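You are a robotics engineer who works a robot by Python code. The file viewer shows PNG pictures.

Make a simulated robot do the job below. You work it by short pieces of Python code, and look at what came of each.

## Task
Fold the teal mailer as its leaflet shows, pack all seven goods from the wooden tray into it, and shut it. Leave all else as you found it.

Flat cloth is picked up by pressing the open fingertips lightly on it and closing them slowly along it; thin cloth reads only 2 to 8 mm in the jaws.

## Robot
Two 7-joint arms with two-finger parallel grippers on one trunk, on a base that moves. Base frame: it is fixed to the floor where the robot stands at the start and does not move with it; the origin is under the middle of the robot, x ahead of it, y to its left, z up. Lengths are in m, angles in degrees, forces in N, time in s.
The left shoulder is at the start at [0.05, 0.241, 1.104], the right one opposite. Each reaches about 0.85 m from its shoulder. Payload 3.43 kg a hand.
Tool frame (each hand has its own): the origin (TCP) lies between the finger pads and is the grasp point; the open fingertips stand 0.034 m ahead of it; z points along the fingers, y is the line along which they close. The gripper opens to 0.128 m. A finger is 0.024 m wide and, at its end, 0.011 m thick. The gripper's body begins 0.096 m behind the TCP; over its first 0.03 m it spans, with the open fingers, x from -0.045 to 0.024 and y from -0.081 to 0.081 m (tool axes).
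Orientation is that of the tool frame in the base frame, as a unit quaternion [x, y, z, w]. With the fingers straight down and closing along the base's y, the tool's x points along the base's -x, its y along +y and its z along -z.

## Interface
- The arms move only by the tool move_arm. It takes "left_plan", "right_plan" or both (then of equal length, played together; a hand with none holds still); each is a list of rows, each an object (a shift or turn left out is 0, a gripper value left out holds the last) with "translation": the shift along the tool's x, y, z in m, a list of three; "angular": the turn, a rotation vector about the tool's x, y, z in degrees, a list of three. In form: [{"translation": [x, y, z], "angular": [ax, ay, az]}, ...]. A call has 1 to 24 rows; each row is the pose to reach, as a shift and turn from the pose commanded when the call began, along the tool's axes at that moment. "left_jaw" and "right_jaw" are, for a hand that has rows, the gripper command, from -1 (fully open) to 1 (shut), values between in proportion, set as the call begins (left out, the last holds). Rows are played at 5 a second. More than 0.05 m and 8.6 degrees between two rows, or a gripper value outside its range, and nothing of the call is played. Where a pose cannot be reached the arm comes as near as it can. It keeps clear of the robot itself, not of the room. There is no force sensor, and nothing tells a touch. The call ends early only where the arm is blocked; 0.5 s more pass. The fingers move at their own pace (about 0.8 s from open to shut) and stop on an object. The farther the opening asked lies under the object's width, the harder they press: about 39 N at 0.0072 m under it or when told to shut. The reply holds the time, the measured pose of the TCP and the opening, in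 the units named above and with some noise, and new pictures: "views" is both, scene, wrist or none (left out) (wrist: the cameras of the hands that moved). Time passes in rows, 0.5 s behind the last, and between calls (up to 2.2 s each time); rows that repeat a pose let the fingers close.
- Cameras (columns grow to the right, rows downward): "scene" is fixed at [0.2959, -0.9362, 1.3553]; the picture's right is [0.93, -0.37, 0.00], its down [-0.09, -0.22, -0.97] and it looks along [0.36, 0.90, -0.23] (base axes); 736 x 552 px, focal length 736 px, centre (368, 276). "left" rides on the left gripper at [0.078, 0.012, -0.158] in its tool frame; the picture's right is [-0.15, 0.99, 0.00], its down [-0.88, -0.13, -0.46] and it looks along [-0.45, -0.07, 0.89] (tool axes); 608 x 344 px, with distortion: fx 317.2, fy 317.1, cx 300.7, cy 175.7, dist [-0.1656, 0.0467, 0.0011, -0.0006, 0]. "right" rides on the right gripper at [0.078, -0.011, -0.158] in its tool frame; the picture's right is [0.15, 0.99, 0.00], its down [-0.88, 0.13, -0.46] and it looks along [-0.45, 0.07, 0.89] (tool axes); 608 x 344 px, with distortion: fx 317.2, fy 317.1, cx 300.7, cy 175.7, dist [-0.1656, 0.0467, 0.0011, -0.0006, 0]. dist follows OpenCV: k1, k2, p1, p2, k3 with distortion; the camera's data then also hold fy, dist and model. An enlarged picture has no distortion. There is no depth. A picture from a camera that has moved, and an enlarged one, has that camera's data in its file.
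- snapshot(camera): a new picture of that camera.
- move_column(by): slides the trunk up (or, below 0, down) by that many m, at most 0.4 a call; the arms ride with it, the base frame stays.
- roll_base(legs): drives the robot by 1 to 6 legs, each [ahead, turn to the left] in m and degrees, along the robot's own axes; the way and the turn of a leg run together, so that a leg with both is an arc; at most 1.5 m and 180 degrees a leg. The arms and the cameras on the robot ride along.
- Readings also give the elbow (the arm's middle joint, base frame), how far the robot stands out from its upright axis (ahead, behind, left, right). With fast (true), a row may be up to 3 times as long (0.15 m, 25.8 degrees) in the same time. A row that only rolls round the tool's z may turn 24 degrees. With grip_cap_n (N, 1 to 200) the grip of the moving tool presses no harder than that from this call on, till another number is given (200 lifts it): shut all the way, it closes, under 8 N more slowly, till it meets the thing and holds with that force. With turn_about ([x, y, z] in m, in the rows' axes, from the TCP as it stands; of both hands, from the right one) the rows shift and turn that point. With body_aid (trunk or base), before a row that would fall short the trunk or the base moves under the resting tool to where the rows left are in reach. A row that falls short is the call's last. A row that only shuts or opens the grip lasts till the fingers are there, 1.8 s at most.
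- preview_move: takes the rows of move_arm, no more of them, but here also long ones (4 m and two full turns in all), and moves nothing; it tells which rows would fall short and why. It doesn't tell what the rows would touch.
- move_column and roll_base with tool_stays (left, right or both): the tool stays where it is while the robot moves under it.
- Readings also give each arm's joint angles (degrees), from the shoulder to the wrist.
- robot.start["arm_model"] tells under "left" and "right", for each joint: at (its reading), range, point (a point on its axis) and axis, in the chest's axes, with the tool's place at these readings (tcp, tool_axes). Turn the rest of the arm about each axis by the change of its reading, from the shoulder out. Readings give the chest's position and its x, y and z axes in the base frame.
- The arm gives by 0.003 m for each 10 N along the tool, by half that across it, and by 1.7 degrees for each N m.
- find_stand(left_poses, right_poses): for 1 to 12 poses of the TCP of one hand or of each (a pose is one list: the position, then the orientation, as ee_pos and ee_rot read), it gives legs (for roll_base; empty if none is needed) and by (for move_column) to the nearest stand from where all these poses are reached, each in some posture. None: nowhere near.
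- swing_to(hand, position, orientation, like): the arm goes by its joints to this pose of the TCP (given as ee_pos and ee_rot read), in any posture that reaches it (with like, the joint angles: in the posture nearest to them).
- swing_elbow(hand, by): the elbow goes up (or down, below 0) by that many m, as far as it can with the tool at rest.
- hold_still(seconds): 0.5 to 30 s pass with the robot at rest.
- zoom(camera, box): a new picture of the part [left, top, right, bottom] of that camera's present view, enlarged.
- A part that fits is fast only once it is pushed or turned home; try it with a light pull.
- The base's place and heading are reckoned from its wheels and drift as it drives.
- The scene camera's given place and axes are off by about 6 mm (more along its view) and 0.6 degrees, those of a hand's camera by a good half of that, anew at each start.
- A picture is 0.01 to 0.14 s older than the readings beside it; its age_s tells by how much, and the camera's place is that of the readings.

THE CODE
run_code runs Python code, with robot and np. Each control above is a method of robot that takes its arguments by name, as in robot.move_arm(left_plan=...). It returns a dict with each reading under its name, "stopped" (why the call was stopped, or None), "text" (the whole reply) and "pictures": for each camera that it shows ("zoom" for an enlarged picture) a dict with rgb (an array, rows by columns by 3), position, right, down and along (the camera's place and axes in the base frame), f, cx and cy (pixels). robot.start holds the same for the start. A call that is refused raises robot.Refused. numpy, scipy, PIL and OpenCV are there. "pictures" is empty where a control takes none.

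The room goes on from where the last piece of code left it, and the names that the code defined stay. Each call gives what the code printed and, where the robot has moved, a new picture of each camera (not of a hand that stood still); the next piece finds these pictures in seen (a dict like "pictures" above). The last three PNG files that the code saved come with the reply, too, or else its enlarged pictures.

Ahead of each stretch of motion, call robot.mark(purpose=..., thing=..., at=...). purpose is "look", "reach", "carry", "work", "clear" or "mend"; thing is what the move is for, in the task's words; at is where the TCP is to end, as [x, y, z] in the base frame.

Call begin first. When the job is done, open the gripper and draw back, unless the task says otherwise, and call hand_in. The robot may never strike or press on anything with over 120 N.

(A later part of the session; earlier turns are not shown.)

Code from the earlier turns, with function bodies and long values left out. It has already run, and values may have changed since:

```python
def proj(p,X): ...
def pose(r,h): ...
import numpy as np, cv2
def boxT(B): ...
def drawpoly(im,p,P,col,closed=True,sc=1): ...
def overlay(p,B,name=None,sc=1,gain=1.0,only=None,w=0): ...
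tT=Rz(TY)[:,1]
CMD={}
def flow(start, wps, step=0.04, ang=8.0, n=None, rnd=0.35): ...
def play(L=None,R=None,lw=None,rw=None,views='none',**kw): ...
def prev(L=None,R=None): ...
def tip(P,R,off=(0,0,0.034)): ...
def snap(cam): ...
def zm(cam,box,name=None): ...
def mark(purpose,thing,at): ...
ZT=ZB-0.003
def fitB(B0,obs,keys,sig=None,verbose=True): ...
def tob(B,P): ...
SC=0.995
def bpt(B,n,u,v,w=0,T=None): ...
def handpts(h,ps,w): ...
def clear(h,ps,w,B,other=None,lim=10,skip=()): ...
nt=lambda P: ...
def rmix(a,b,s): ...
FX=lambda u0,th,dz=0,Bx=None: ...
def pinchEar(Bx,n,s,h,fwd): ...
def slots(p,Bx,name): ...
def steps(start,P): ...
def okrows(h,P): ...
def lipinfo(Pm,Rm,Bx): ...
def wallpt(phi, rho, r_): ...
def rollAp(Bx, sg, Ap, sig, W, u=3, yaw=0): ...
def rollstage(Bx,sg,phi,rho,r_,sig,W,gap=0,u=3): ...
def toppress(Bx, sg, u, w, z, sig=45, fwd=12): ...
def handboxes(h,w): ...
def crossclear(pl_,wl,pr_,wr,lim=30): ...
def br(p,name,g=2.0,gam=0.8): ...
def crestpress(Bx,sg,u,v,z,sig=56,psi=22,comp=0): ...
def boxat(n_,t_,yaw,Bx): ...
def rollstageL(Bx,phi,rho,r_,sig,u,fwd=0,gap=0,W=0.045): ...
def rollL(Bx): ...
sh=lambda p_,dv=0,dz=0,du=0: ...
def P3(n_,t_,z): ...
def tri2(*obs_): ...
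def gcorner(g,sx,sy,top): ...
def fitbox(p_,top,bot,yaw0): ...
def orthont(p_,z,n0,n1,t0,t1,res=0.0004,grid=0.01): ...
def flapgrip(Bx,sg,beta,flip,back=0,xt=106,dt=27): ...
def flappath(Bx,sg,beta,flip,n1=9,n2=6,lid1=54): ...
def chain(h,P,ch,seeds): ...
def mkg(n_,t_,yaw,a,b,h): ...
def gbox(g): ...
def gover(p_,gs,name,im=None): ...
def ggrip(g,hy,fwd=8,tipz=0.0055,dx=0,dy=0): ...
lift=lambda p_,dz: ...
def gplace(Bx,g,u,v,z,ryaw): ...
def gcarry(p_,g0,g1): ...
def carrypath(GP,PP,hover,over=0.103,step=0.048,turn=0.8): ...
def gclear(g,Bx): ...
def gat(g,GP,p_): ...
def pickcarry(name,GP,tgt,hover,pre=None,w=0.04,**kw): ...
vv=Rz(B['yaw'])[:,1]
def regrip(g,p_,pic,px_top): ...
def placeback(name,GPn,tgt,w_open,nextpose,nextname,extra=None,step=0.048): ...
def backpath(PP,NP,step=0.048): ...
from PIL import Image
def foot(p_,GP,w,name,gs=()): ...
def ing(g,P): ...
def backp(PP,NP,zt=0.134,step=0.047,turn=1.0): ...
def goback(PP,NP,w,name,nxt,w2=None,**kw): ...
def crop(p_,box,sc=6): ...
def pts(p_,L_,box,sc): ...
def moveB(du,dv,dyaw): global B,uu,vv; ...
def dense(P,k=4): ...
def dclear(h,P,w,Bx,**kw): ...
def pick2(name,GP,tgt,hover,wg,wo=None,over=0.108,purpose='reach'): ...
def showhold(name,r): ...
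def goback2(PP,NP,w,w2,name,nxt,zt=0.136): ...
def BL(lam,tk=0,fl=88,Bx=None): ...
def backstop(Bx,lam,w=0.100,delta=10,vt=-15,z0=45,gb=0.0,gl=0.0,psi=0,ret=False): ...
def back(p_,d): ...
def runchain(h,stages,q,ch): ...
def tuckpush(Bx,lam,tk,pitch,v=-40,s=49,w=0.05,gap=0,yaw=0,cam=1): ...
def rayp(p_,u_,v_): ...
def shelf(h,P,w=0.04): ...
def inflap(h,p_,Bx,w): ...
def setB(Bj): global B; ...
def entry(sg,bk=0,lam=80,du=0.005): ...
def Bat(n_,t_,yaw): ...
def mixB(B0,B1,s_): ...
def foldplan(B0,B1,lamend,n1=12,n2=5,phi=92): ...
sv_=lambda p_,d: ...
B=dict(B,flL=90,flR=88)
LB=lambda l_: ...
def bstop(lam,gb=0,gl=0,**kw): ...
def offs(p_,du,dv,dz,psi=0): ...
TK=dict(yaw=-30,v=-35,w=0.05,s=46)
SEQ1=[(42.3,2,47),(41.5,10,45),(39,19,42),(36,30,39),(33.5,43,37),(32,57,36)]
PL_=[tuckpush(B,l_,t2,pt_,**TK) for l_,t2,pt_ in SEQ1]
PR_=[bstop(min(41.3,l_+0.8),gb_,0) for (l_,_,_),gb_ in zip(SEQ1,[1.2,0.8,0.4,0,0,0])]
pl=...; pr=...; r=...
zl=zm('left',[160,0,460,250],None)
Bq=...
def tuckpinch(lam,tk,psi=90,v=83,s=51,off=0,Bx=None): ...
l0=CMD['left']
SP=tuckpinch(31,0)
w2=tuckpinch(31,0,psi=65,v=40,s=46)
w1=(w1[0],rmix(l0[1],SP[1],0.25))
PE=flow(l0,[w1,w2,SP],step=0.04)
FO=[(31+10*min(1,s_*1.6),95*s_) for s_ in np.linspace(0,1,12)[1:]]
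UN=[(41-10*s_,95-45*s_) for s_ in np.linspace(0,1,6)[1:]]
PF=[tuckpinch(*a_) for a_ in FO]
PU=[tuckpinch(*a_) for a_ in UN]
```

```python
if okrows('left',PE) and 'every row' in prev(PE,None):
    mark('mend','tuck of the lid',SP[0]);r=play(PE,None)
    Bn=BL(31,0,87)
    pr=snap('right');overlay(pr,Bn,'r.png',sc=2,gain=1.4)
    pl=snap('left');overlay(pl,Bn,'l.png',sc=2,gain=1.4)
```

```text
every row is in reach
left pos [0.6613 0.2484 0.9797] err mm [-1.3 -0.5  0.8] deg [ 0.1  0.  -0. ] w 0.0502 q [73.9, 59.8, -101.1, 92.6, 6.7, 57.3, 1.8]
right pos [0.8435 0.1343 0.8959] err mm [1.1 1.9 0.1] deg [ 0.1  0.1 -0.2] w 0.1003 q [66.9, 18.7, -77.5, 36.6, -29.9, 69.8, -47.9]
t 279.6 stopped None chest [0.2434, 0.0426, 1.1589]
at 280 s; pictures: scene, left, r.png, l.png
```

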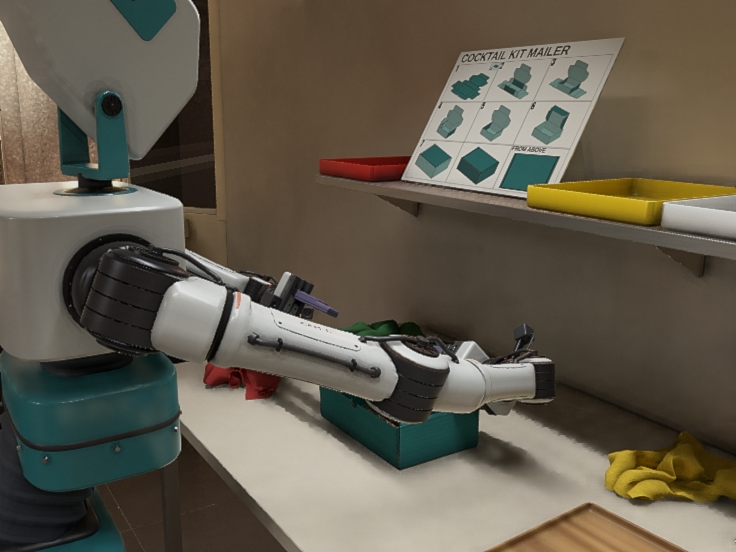

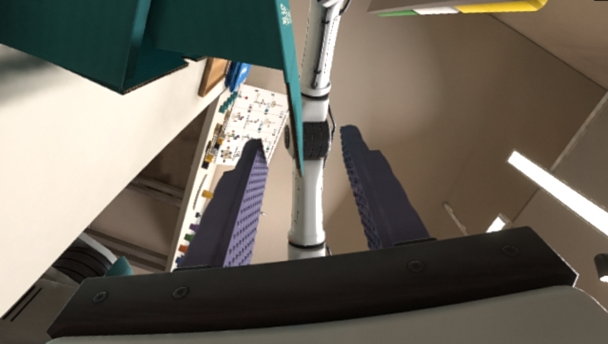

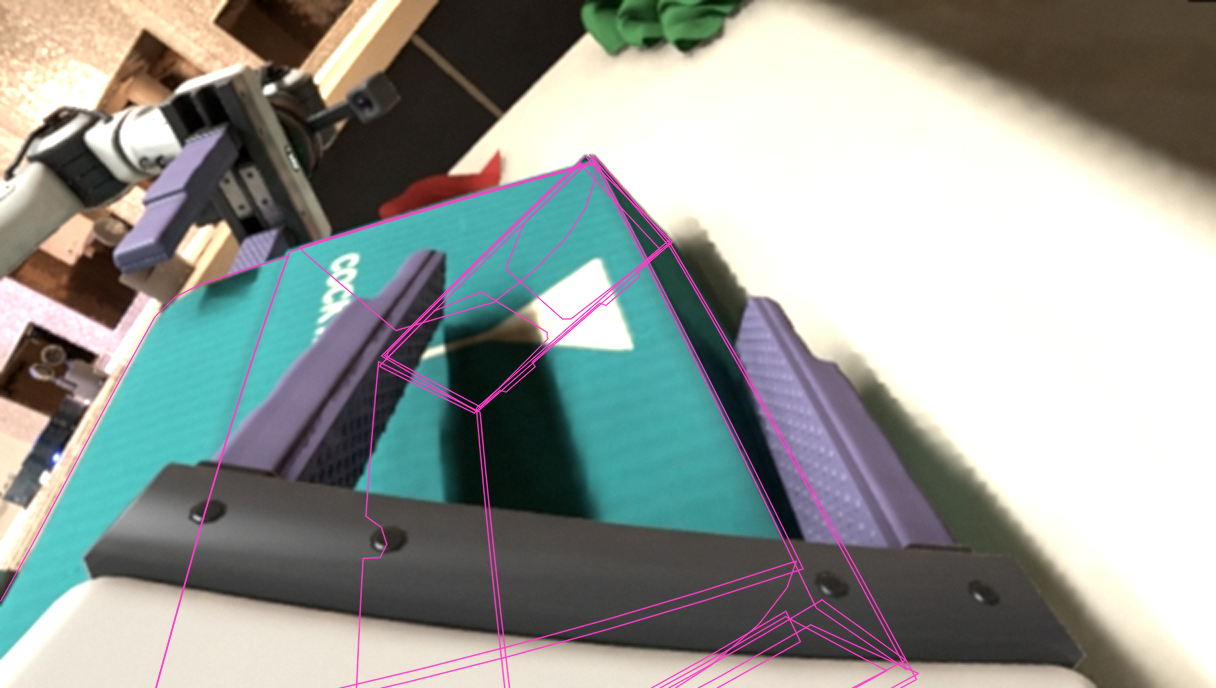

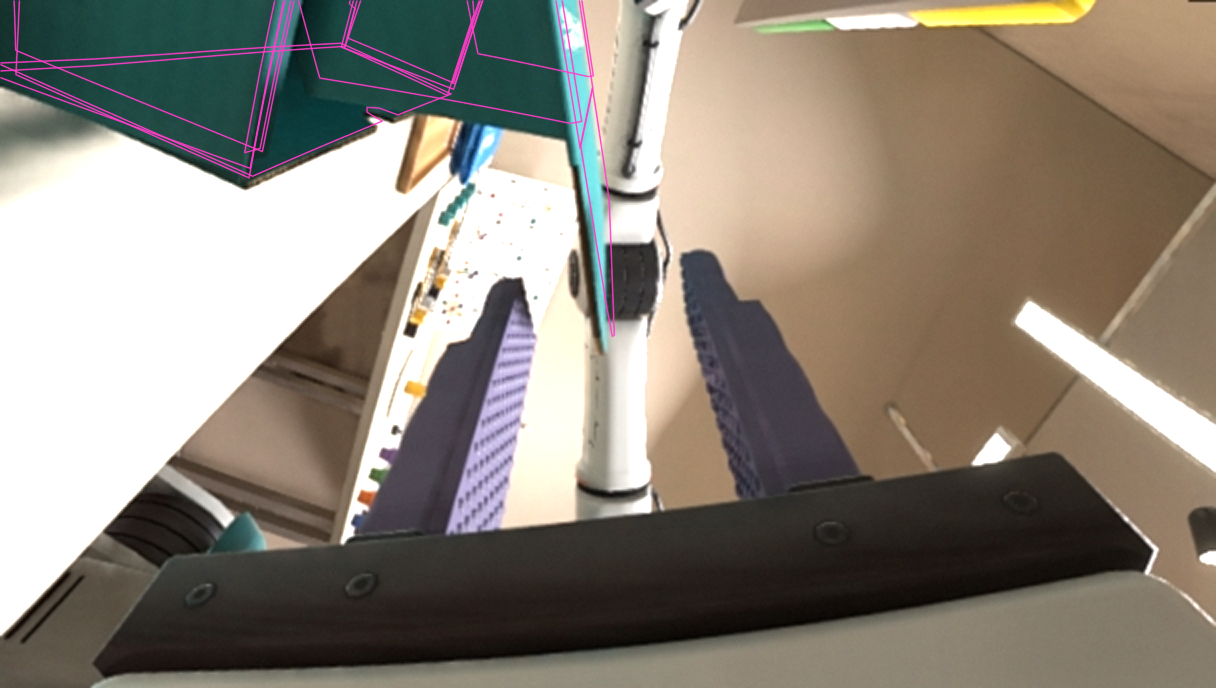

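```python
zl=zm('left',[220,50,400,200],None)
im=np.ascontiguousarray(np.clip(zl['rgb']*1.3,0,255).astype(np.uint8))
cur=pose(r,'left')
for sg in (1,-1):
    C=np.array([cur[0]+cur[1]@np.array([x,sg*y,0.034]) for x,y in ((-0.012,.025),(0.012,.025),(0.012,.036),(-0.012,.036))]);drawpoly(im,zl,C,(255,0,0))
T=boxT(Bn)
drawpoly(im,zl,np.array([bpt(Bn,'tuck',a_,b_,-1.5,T=T) for a_,b_ in [(305.5,110),(305.5,106),(352,106),(365,101),(371,88)]]),(255,0,255),closed=False)
for a_,b_ in [(305.5,110),(371,88),(352,106)]:
    q=proj(zl,bpt(Bn,'tuck',a_,b_,-1.5,T=T))[0];cv2.circle(im,(int(q[0]),int(q[1])),3,(255,255,0),1)
Image.fromarray(im).resize((1520,860),Image.LANCZOS).save('l.png')
```

```text
at 280 s; pictures: l.png
```

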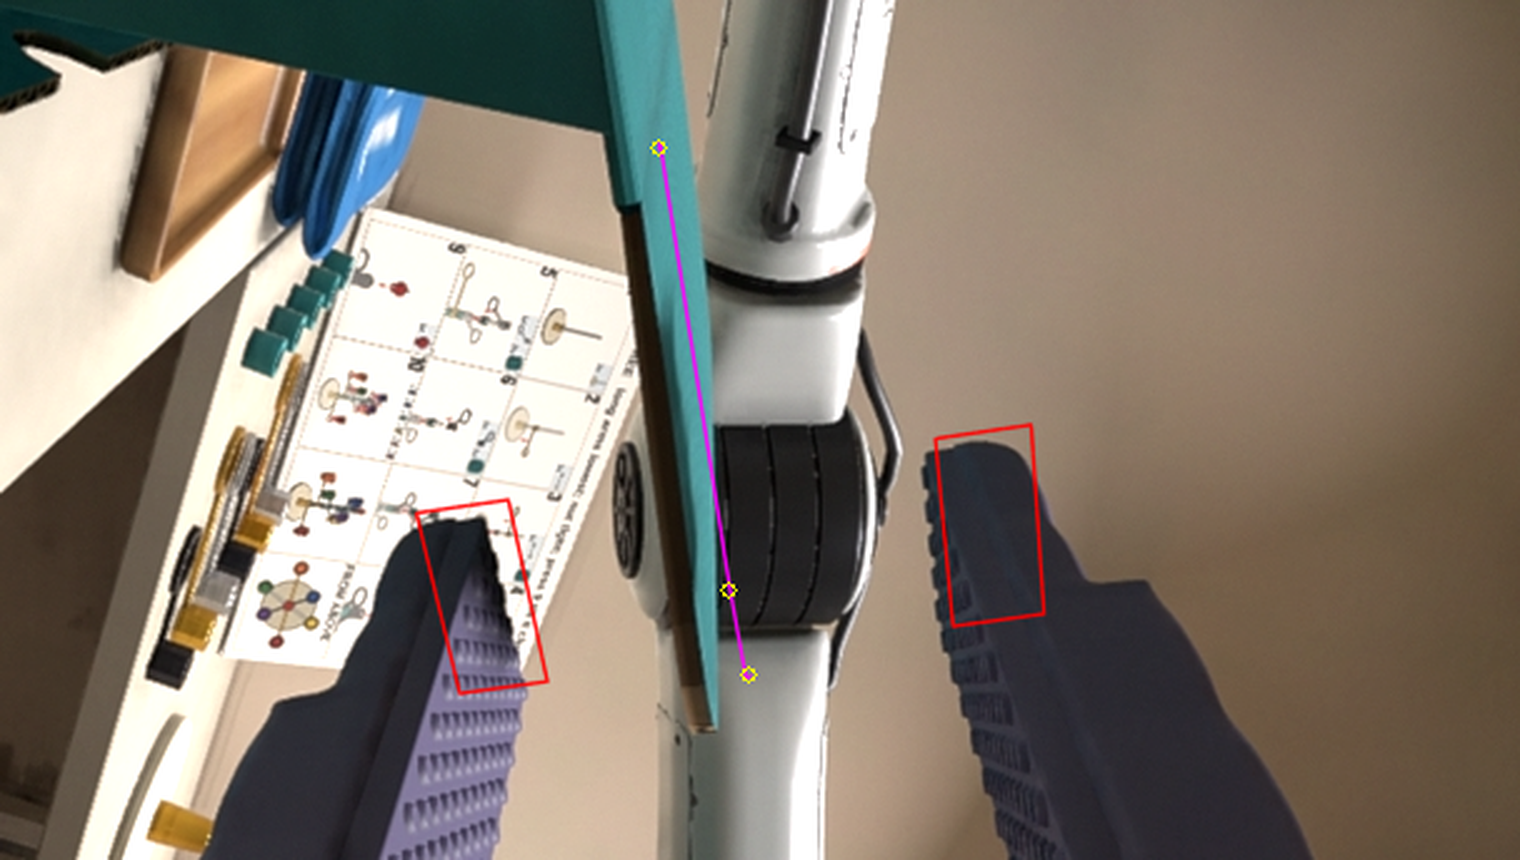

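```python
zr=zm('right',[30,90,190,190],None)
im=np.ascontiguousarray(np.clip(zr['rgb']*1.3,0,255).astype(np.uint8))
for ps_,col in ((CMD['left'],(255,0,0)),):
  for sg in (1,-1):
    C=np.array([ps_[0]+ps_[1]@np.array([x,sg*y,0.034]) for x,y in ((-0.012,.025),(0.012,.025),(0.012,.036),(-0.012,.036))]);drawpoly(im,zr,C,col)
drawpoly(im,zr,np.array([bpt(Bn,'tuck',a_,b_,-3,T=T) for a_,b_ in [(305.5,-110),(305.5,110),(305.5,106),(352,106),(365,101),(371,88),(371,-88)]]),(255,0,255),closed=False)
Image.fromarray(im).resize((1520,860),Image.LANCZOS).save('r.png')
print(tob(B,zr['position']))
```

```text
[ 119.8333 -170.4785  195.6469]
at 280 s; pictures: r.png
```

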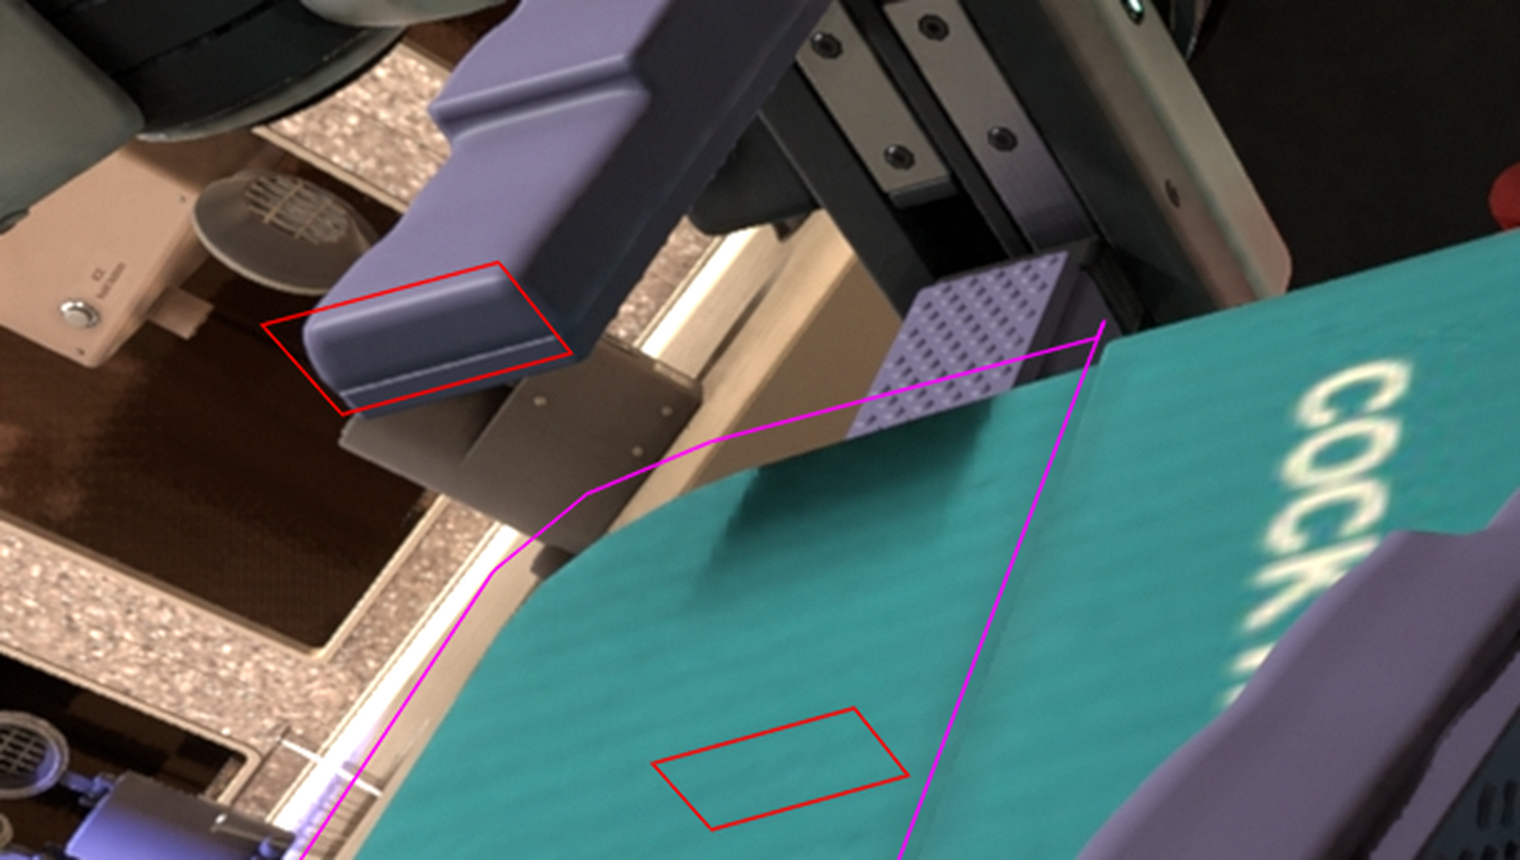

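```python
moveB(-1.2,0,0.5)
SP=tuckpinch(30.6,0,v=81)
mark('work','tuck of the lid',SP[0]);r=play([SP,SP,SP,SP],None,lw=0,grip_cap_n=35)
pl=snap('left');overlay(pl,BL(30.6,0,87),'l.png',sc=2,gain=1.4)
```

```text
left pos [0.658  0.2467 0.9787] err mm [-2.3  1.1  1. ] deg [ 0.3 -0.1  0. ] w 0.0056 q [73.5, 60.4, -100.9, 94.1, 6.8, 55.8, 0.8]
right pos [0.8434 0.1346 0.8958] err mm [ 1.   2.2 -0. ] deg [ 0.1  0.1 -0.2] w 0.1003 q [66.9, 18.7, -77.5, 36.6, -29.9, 69.8, -48.0]
t 280.8 stopped None chest [0.2435, 0.0426, 1.1589]
at 281 s; pictures: scene, left, l.png
```

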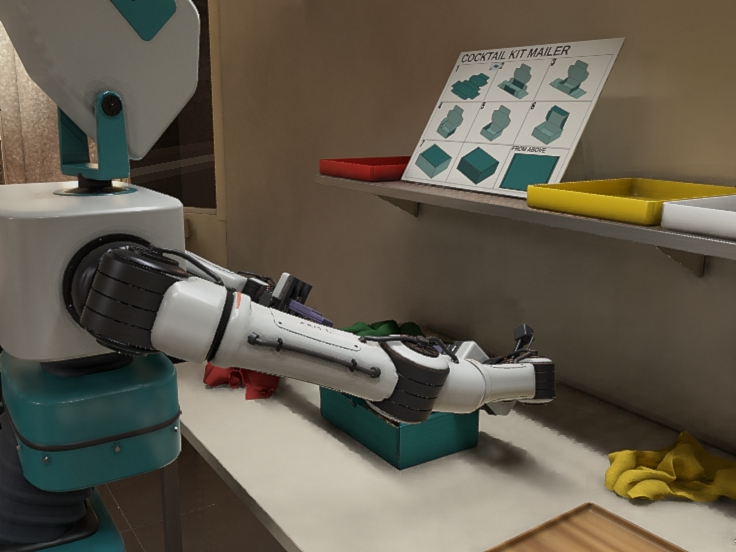

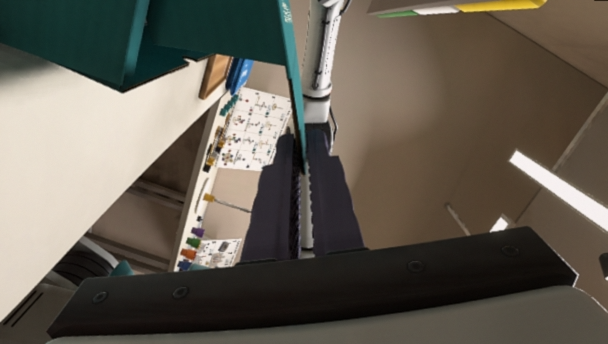

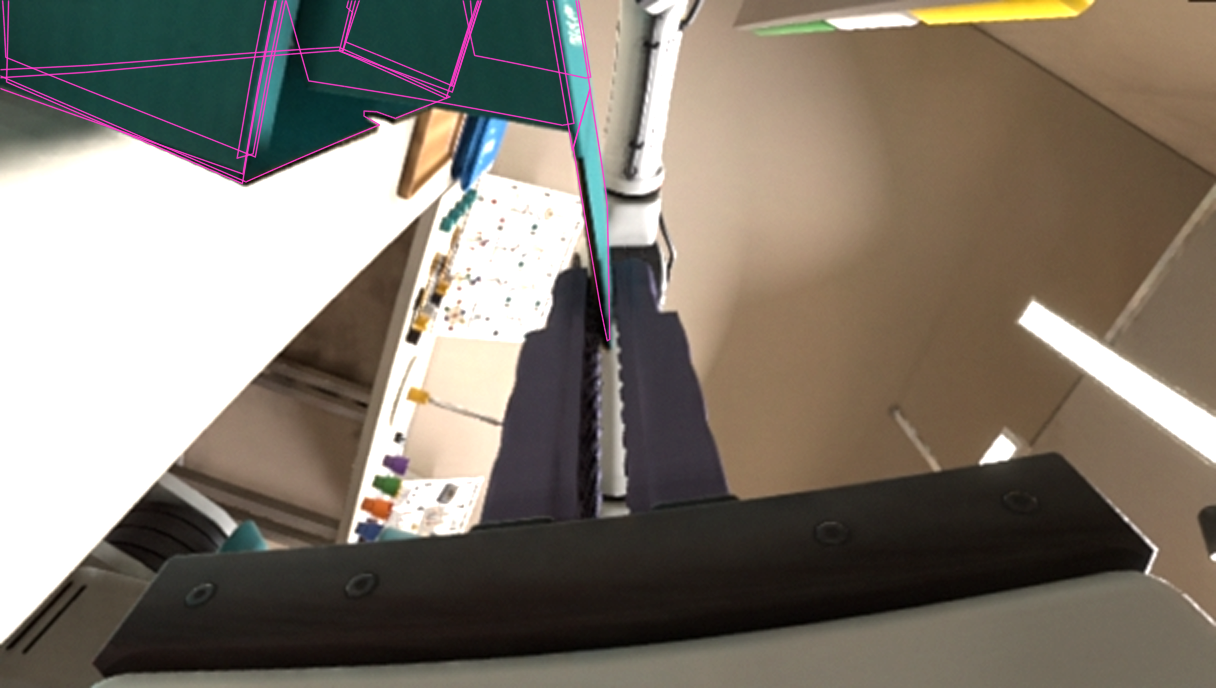

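```python
FO=[(30.6+10*min(1,s_*1.6),94*s_) for s_ in np.linspace(0,1,13)[1:]]
PF=[SP]+[tuckpinch(*a_,v=81) for a_ in FO]
RF_=[bstop(34,1,2)]+[bstop(min(41.5,a_[0]+3),2,2) for a_ in FO]
if okrows('left',PF) and okrows('right',RF_) and 'every row' in prev(PF,RF_):
    mark('work','tuck of the lid',PF[-1][0]);r=play(PF,RF_)
    Bn=BL(40.6,94,87)
    pr=snap('right');overlay(pr,Bn,'r.png',sc=2,gain=1.4)
    pl=snap('left');overlay(pl,Bn,'l.png',sc=2,gain=1.4)
    z=zm('scene',[230,260,530,490],None);overlay(z,Bn,'o.png',sc=2,gain=1.6)
```

```text
every row is in reach
left pos [0.6873 0.2537 0.9317] err mm [-1.3  1.9 -0.7] deg [-0.3  0.2 -0.3] w 0.0019 q [55.6, 52.3, -80.9, 79.9, -5.5, 62.0, -77.9]
right pos [0.8511 0.137  0.8966] err mm [ 1.9  1.9 -1.4] deg [ 0.2 -0.1 -0.3] w 0.1003 q [68.1, 15.2, -78.0, 29.5, -29.1, 73.3, -42.6]
t 284.0 stopped None chest [0.2443, 0.0452, 1.1592]
at 284 s; pictures: scene, right, left, r.png, l.png, o.png
```

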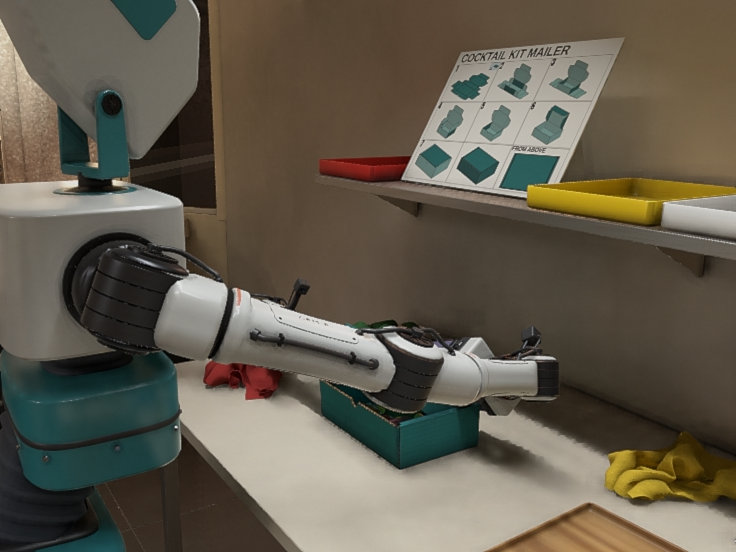

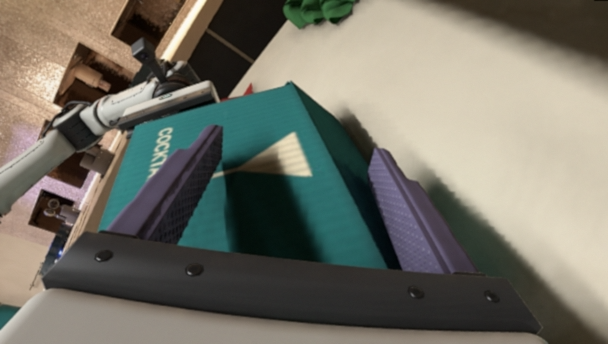

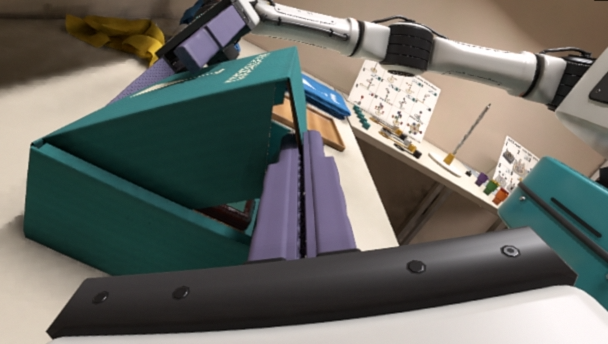

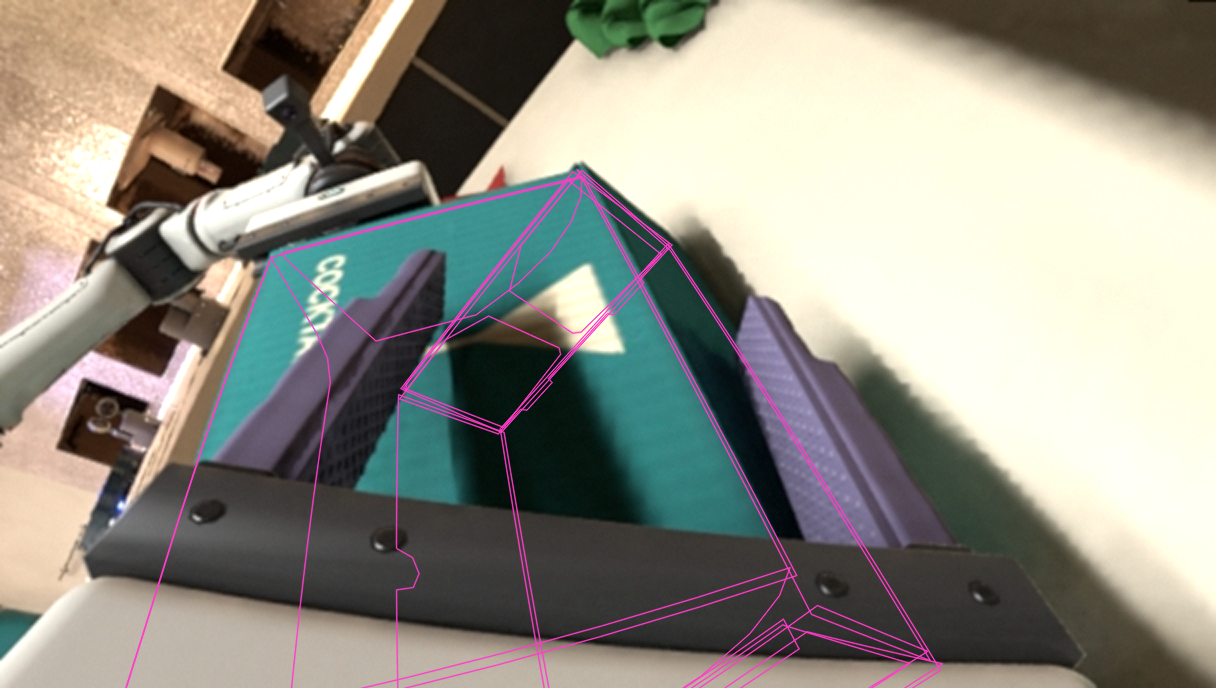

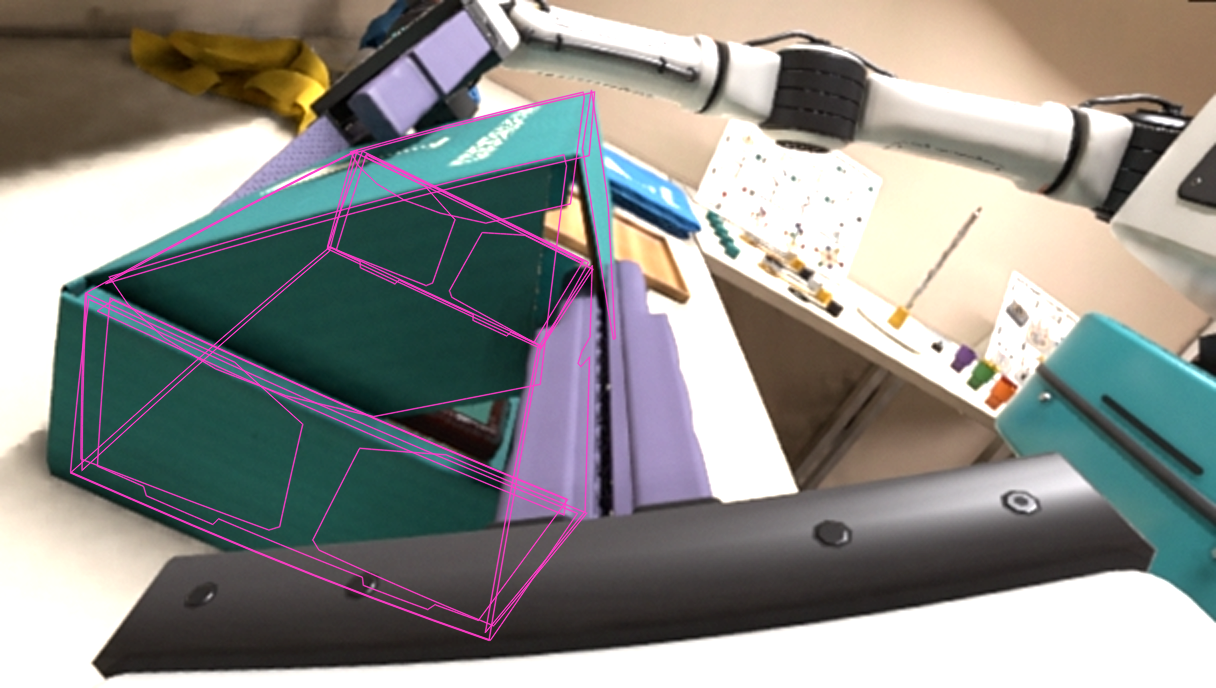

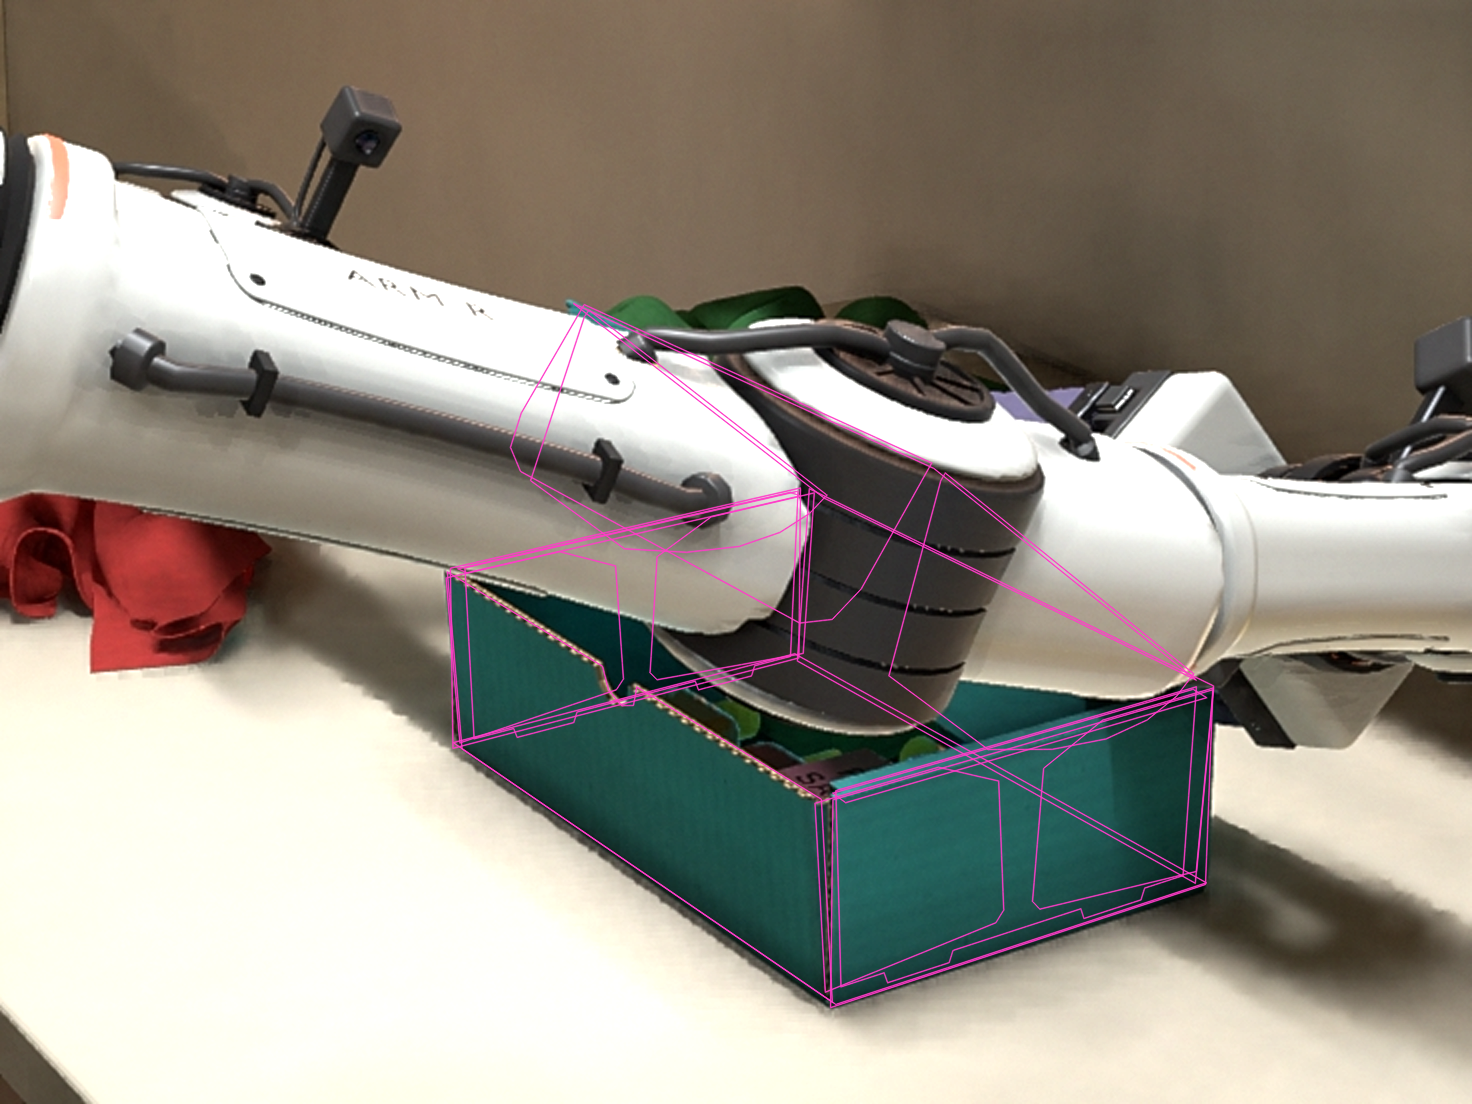

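```python
UN=[(40.6-9*s_,94-46*s_) for s_ in np.linspace(0,1,6)[1:]]
PU=[tuckpinch(*a_,v=81) for a_ in UN]
RU=[bstop(a_[0]+0.8,g_,1) for a_,g_ in zip(UN,[2,1.8,1.5,1.2,1])]
if okrows('left',PU) and okrows('right',RU) and 'every row' in prev(PU,RU):
    mark('work','tuck of the lid',PU[-1][0]);r=play(PU,RU)
l0=CMD['left']
TK=dict(yaw=-35,v=-35,w=0.05,s=50)
T0=tuckpush(B,32.5,45,24,gap=9,**TK)
w1=(tuckpinch(32.5,45,psi=75,v=55,s=48)[0],rmix(l0[1],T0[1],0.28));w2=(tuckpush(B,32.5,45,24,gap=17,**dict(TK,v=5,s=46))[0],rmix(l0[1],T0[1],0.75))
PG=[(l0[0]+vv*0.001,l0[1]),(l0[0]+vv*0.002,rmix(l0[1],T0[1],0.03))]
PG+=flow(PG[-1],[w1,w2,T0],step=0.04)
for p_ in PG: print(tob(B,p_[0]).round(0),[clear('left',p_,0.05,BL(l_,t2,87),lim=20)[:2] for l_,t2 in ((31,48),(34,42))],np.round(nt(back(p_,0.236)[0]),2).tolist())
SEQ2=[(32.5,46,24),(32,58,25),(31.5,71,27),(31,85,31),(30,98,36),(24.5,98,39),(19,97,41)]
PT=[tuckpush(B,l_,t2,pt_,**TK) for l_,t2,pt_ in SEQ2]
print([clear('left',p_,0.05,BL(l_,t2),lim=12)[:3] for p_,(l_,t2,_) in zip(PT,SEQ2)])
prev(PG+PT,None)
```

```text
every row is in reach
left pos [0.6571 0.2459 0.9402] err mm [0.4 1.1 0.6] deg [-0.1  0.   0. ] w 0.0017 q [60.3, 58.3, -89.7, 89.7, 0.5, 57.4, -46.1]
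right pos [0.8429 0.1349 0.894 ] err mm [ 0.5  2.  -1.8] deg [ 0.  -0.2 -0.2] w 0.1003 q [66.8, 17.9, -77.2, 34.9, -30.3, 70.9, -49.0]
t 285.6 stopped None chest [0.2433, 0.0444, 1.1598]
[-95. 116. 136.] [[(18.1, 'fin-', 'flL')], [(9.8, 'tip+', 'tuck'), (14.9, 'fin+', 'tuck')]] [0.69, 0.35, 0.94]
[-95. 117. 136.] [[(18.8, 'fin-', 'flL')], [(9.4, 'tip+', 'tuck'), (15.3, 'fin+', 'tuck')]] [0.68, 0.35, 0.94]
[-97. 103. 138.] [[(18.8, 'fin-', 'tuck'), (18.8, 'tip-', 'tuck')], [(10.3, 'tip+', 'tuck'), (13.1, 'fin+', 'tuck')]] [0.65, 0.33, 0.95]
[-101.   88.  140.] [[(14.0, 'fin-', 'tuck'), (14.8, 'tip-', 'tuck')], [(11.7, 'tip+', 'tuck'), (15.7, 'fin+', 'tuck')]] [0.62, 0.31, 0.96]
[-107.   73.  143.] [[(7.4, 'fin-', 'tuck'), (10.6, 'tip-', 'tuck')], [(13.5, 'tip+', 'tuck'), (19.3, 'fin+', 'tuck')]] [0.59, 0.28, 0.98]
[-114.   58.  147.] [[(2.6, 'fin-', 'tuck'), (6.5, 'tip-', 'tuck')], [(14.8, 'tip+', 'tuck'), (19.0, 'fin-', 'tuck')]] [0.56, 0.26, 0.99]
[-121.   43.  150.] [[(3.5, 'fin-', 'tuck'), (3.8, 'tip-', 'tuck')], [(15.9, 'tip+', 'tuck'), (19.6, 'fin-', 'tuck')]] [0.53, 0.22, 1.01]
[-126.   27.  151.] [[(6.1, 'tip-', 'tuck'), (9.6, 'fin-', 'tuck')], [(15.0, 'tip+', 'tuck')]] [0.51, 0.19, 1.02]
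[-129.    8.  148.] [[(10.9, 'tip-', 'tuck'), (15.4, 'fin-', 'tuck')], [(9.6, 'tip+', 'tuck')]] [0.49, 0.15, 1.03]
[-130.  -11.  144.] [[(14.8, 'tip+', 'tuck'), (16.7, 'tip-', 'tuck')], [(2.7, 'tip+', 'tuck'), (18.7, 'fin+', 'tuck')]] [0.48, 0.1, 1.04]
[[(0.4, 'tip+', 'tuck')], [(0.1, 'tip+', 'tuck')], [(-0.5, 'tip+', 'tuck')], [(-0.5, 'tip+', 'tuck'), (9.7, 'tip-', 'F')], [(0.2, 'tip+', 'tuck'), (6.5, 'tip-', 'F')], [(-0.1, 'tip+', 'tuck')], [(-0.7, 'tip+', 'tuck'), (1.6, 'tip+', 'F')]]
every row is in reach
at 286 s; pictures: scene, right, left
```

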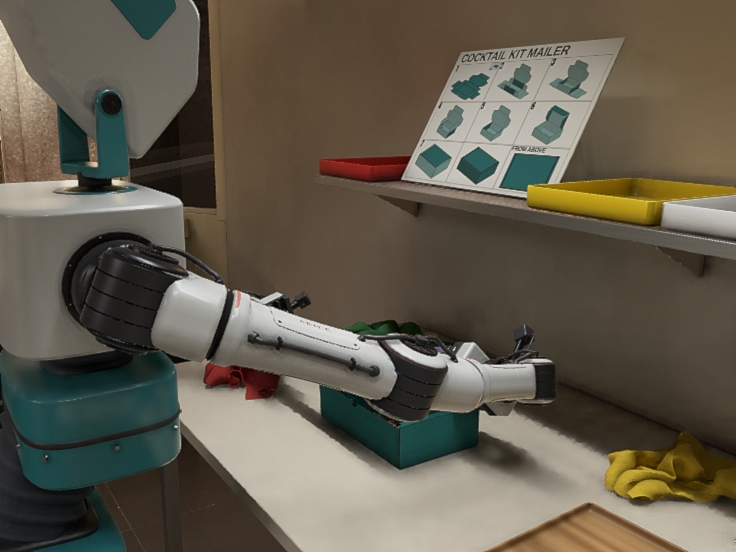

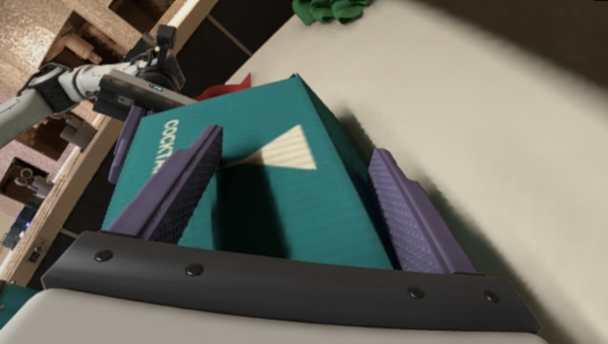

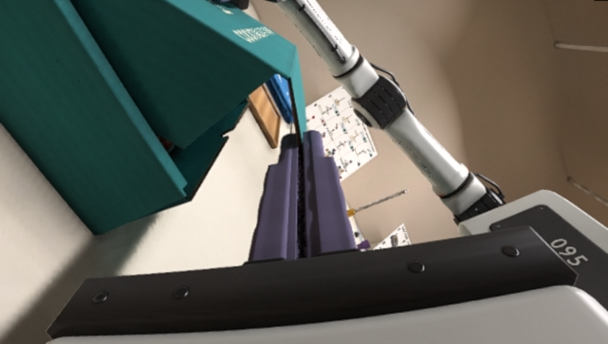

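```python
mark('work','tuck of the lid',l0[0]);r=play([l0],None,lw=0.05,grip_cap_n=200)
Bn=BL(32.5,45,87)
pr=snap('right');overlay(pr,Bn,'r.png',sc=2,gain=1.4)
pl=snap('left');overlay(pl,Bn,'l.png',sc=2,gain=1.4)
```

```text
left pos [0.6553 0.2469 0.9403] err mm [-1.4  2.1  0.7] deg [0.  0.1 0. ] w 0.0504 q [60.2, 58.3, -89.7, 89.8, 0.5, 57.4, -46.2]
right pos [0.843  0.1354 0.8941] err mm [ 0.6  2.5 -1.7] deg [ 0.  -0.2 -0.2] w 0.1003 q [66.8, 17.9, -77.2, 34.9, -30.3, 70.9, -48.9]
t 286.5 stopped None chest [0.2434, 0.0445, 1.1598]
at 287 s; pictures: scene, left, r.png, l.png
```

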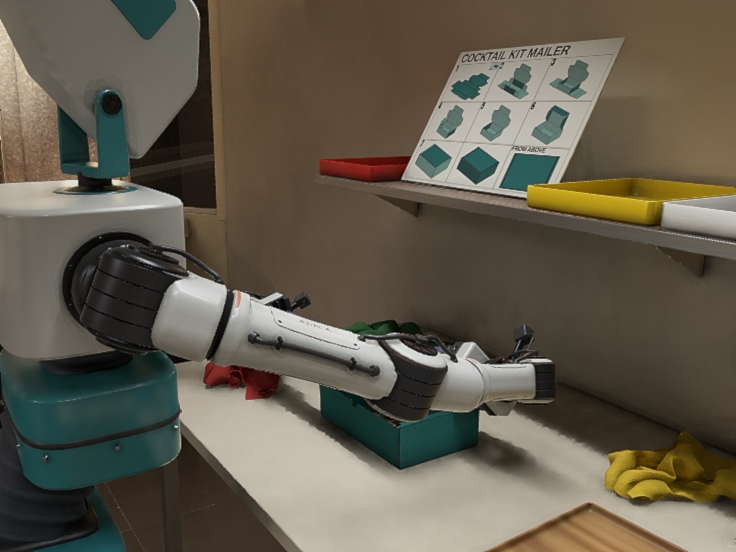

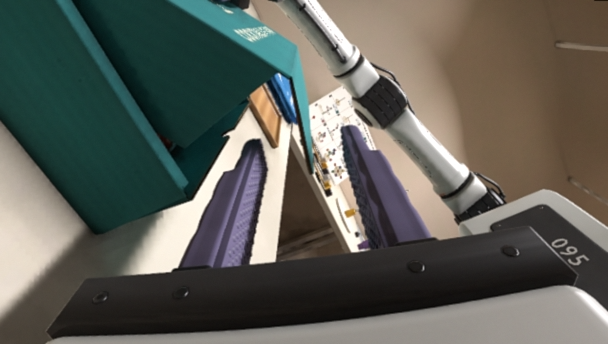

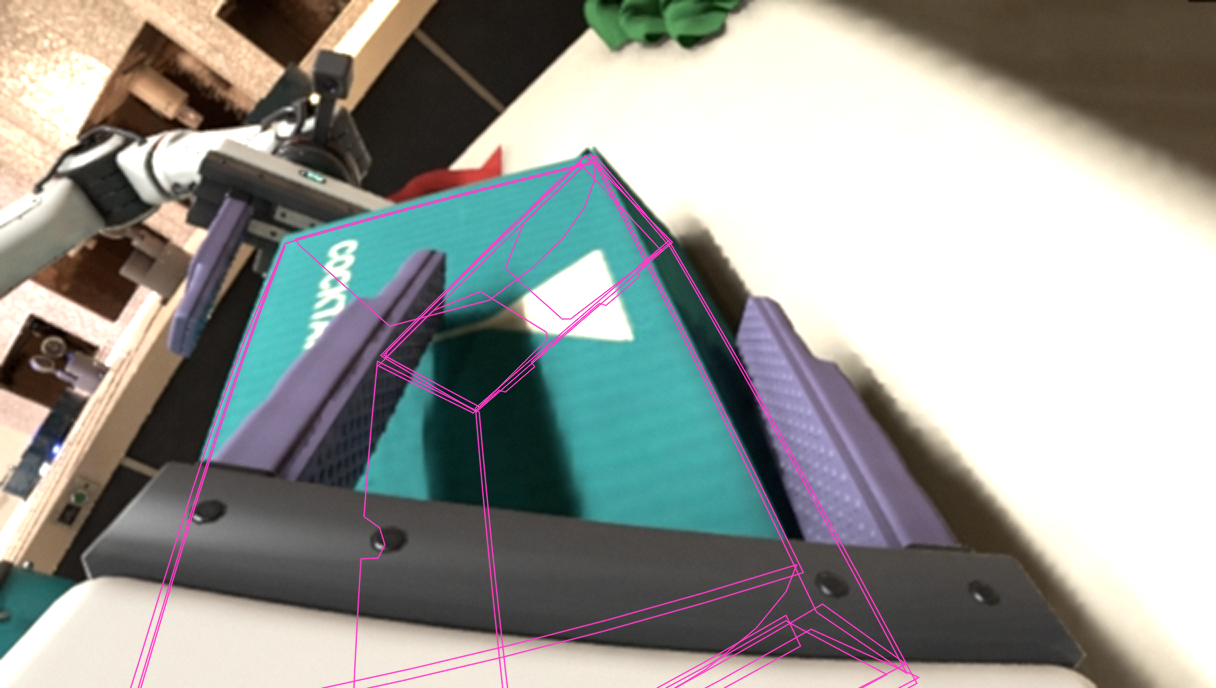

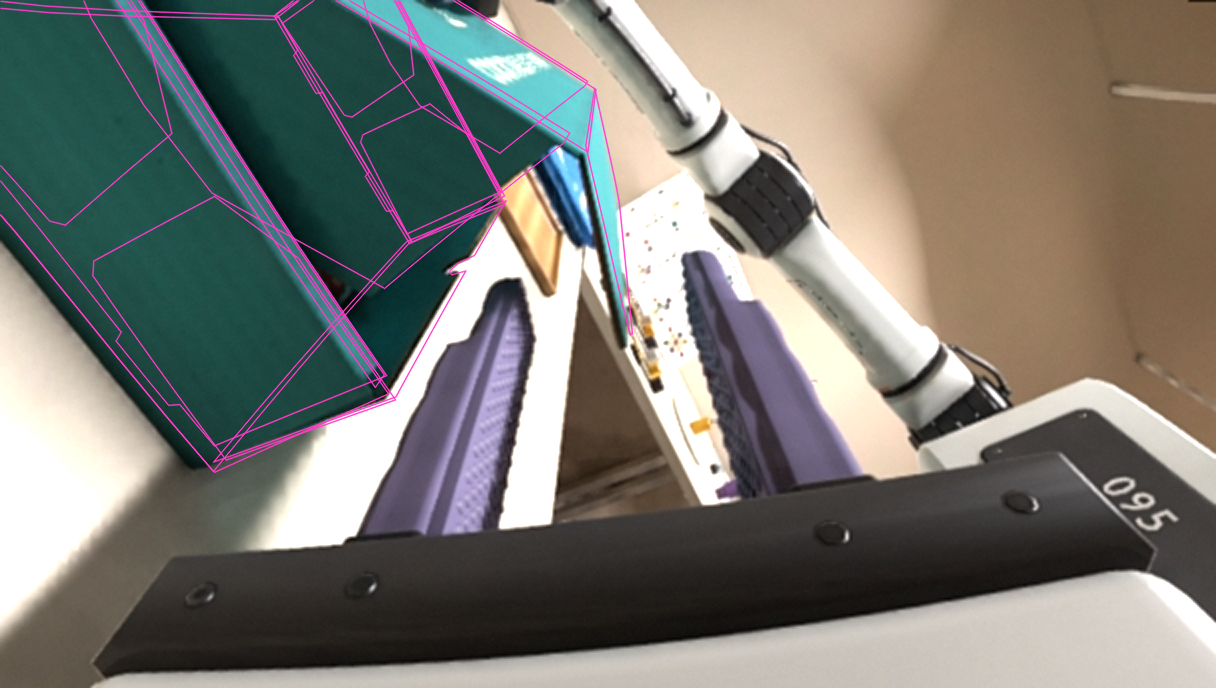

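```python
moveB(0,3,0)
TK=dict(yaw=-35,v=-40,w=0.05,s=50)
T0=tuckpush(B,32.5,46,24,gap=7,**TK)
PG=flow(l0,[w1,w2,T0],step=0.04)
print(dclear('left',[l0]+PG,0.05,BL(32.5,46,87),lim=12))
if okrows('left',PG) and 'every row' in prev(PG,None):
    mark('reach','tuck of the lid',T0[0]);r=play(PG,None)
    Bn=BL(32.5,46,87)
    pr=snap('right');overlay(pr,Bn,'r.png',sc=2,gain=1.4)
    pl=snap('left');overlay(pl,Bn,'l.png',sc=2,gain=1.4)
```

```text
[(7.0, 'tip+', 'tuck'), (8.9, 'tip+', 'tuck'), (9.7, 'fin-', 'tuck')]
every row is in reach
left pos [0.6484 0.1139 0.9456] err mm [-1.9  1.8  0.6] deg [-0.  -0.1 -0.1] w 0.0504 q [25.0, 29.1, -60.8, 138.5, -4.3, -69.2, -46.3]
right pos [0.843  0.1353 0.8945] err mm [ 0.6  2.4 -1.3] deg [ 0.1 -0.1 -0.1] w 0.1003 q [66.7, 17.8, -77.2, 34.7, -30.3, 71.0, -49.0]
t 288.8 stopped None chest [0.2428, 0.0434, 1.1622]
at 289 s; pictures: scene, left, r.png, l.png
```

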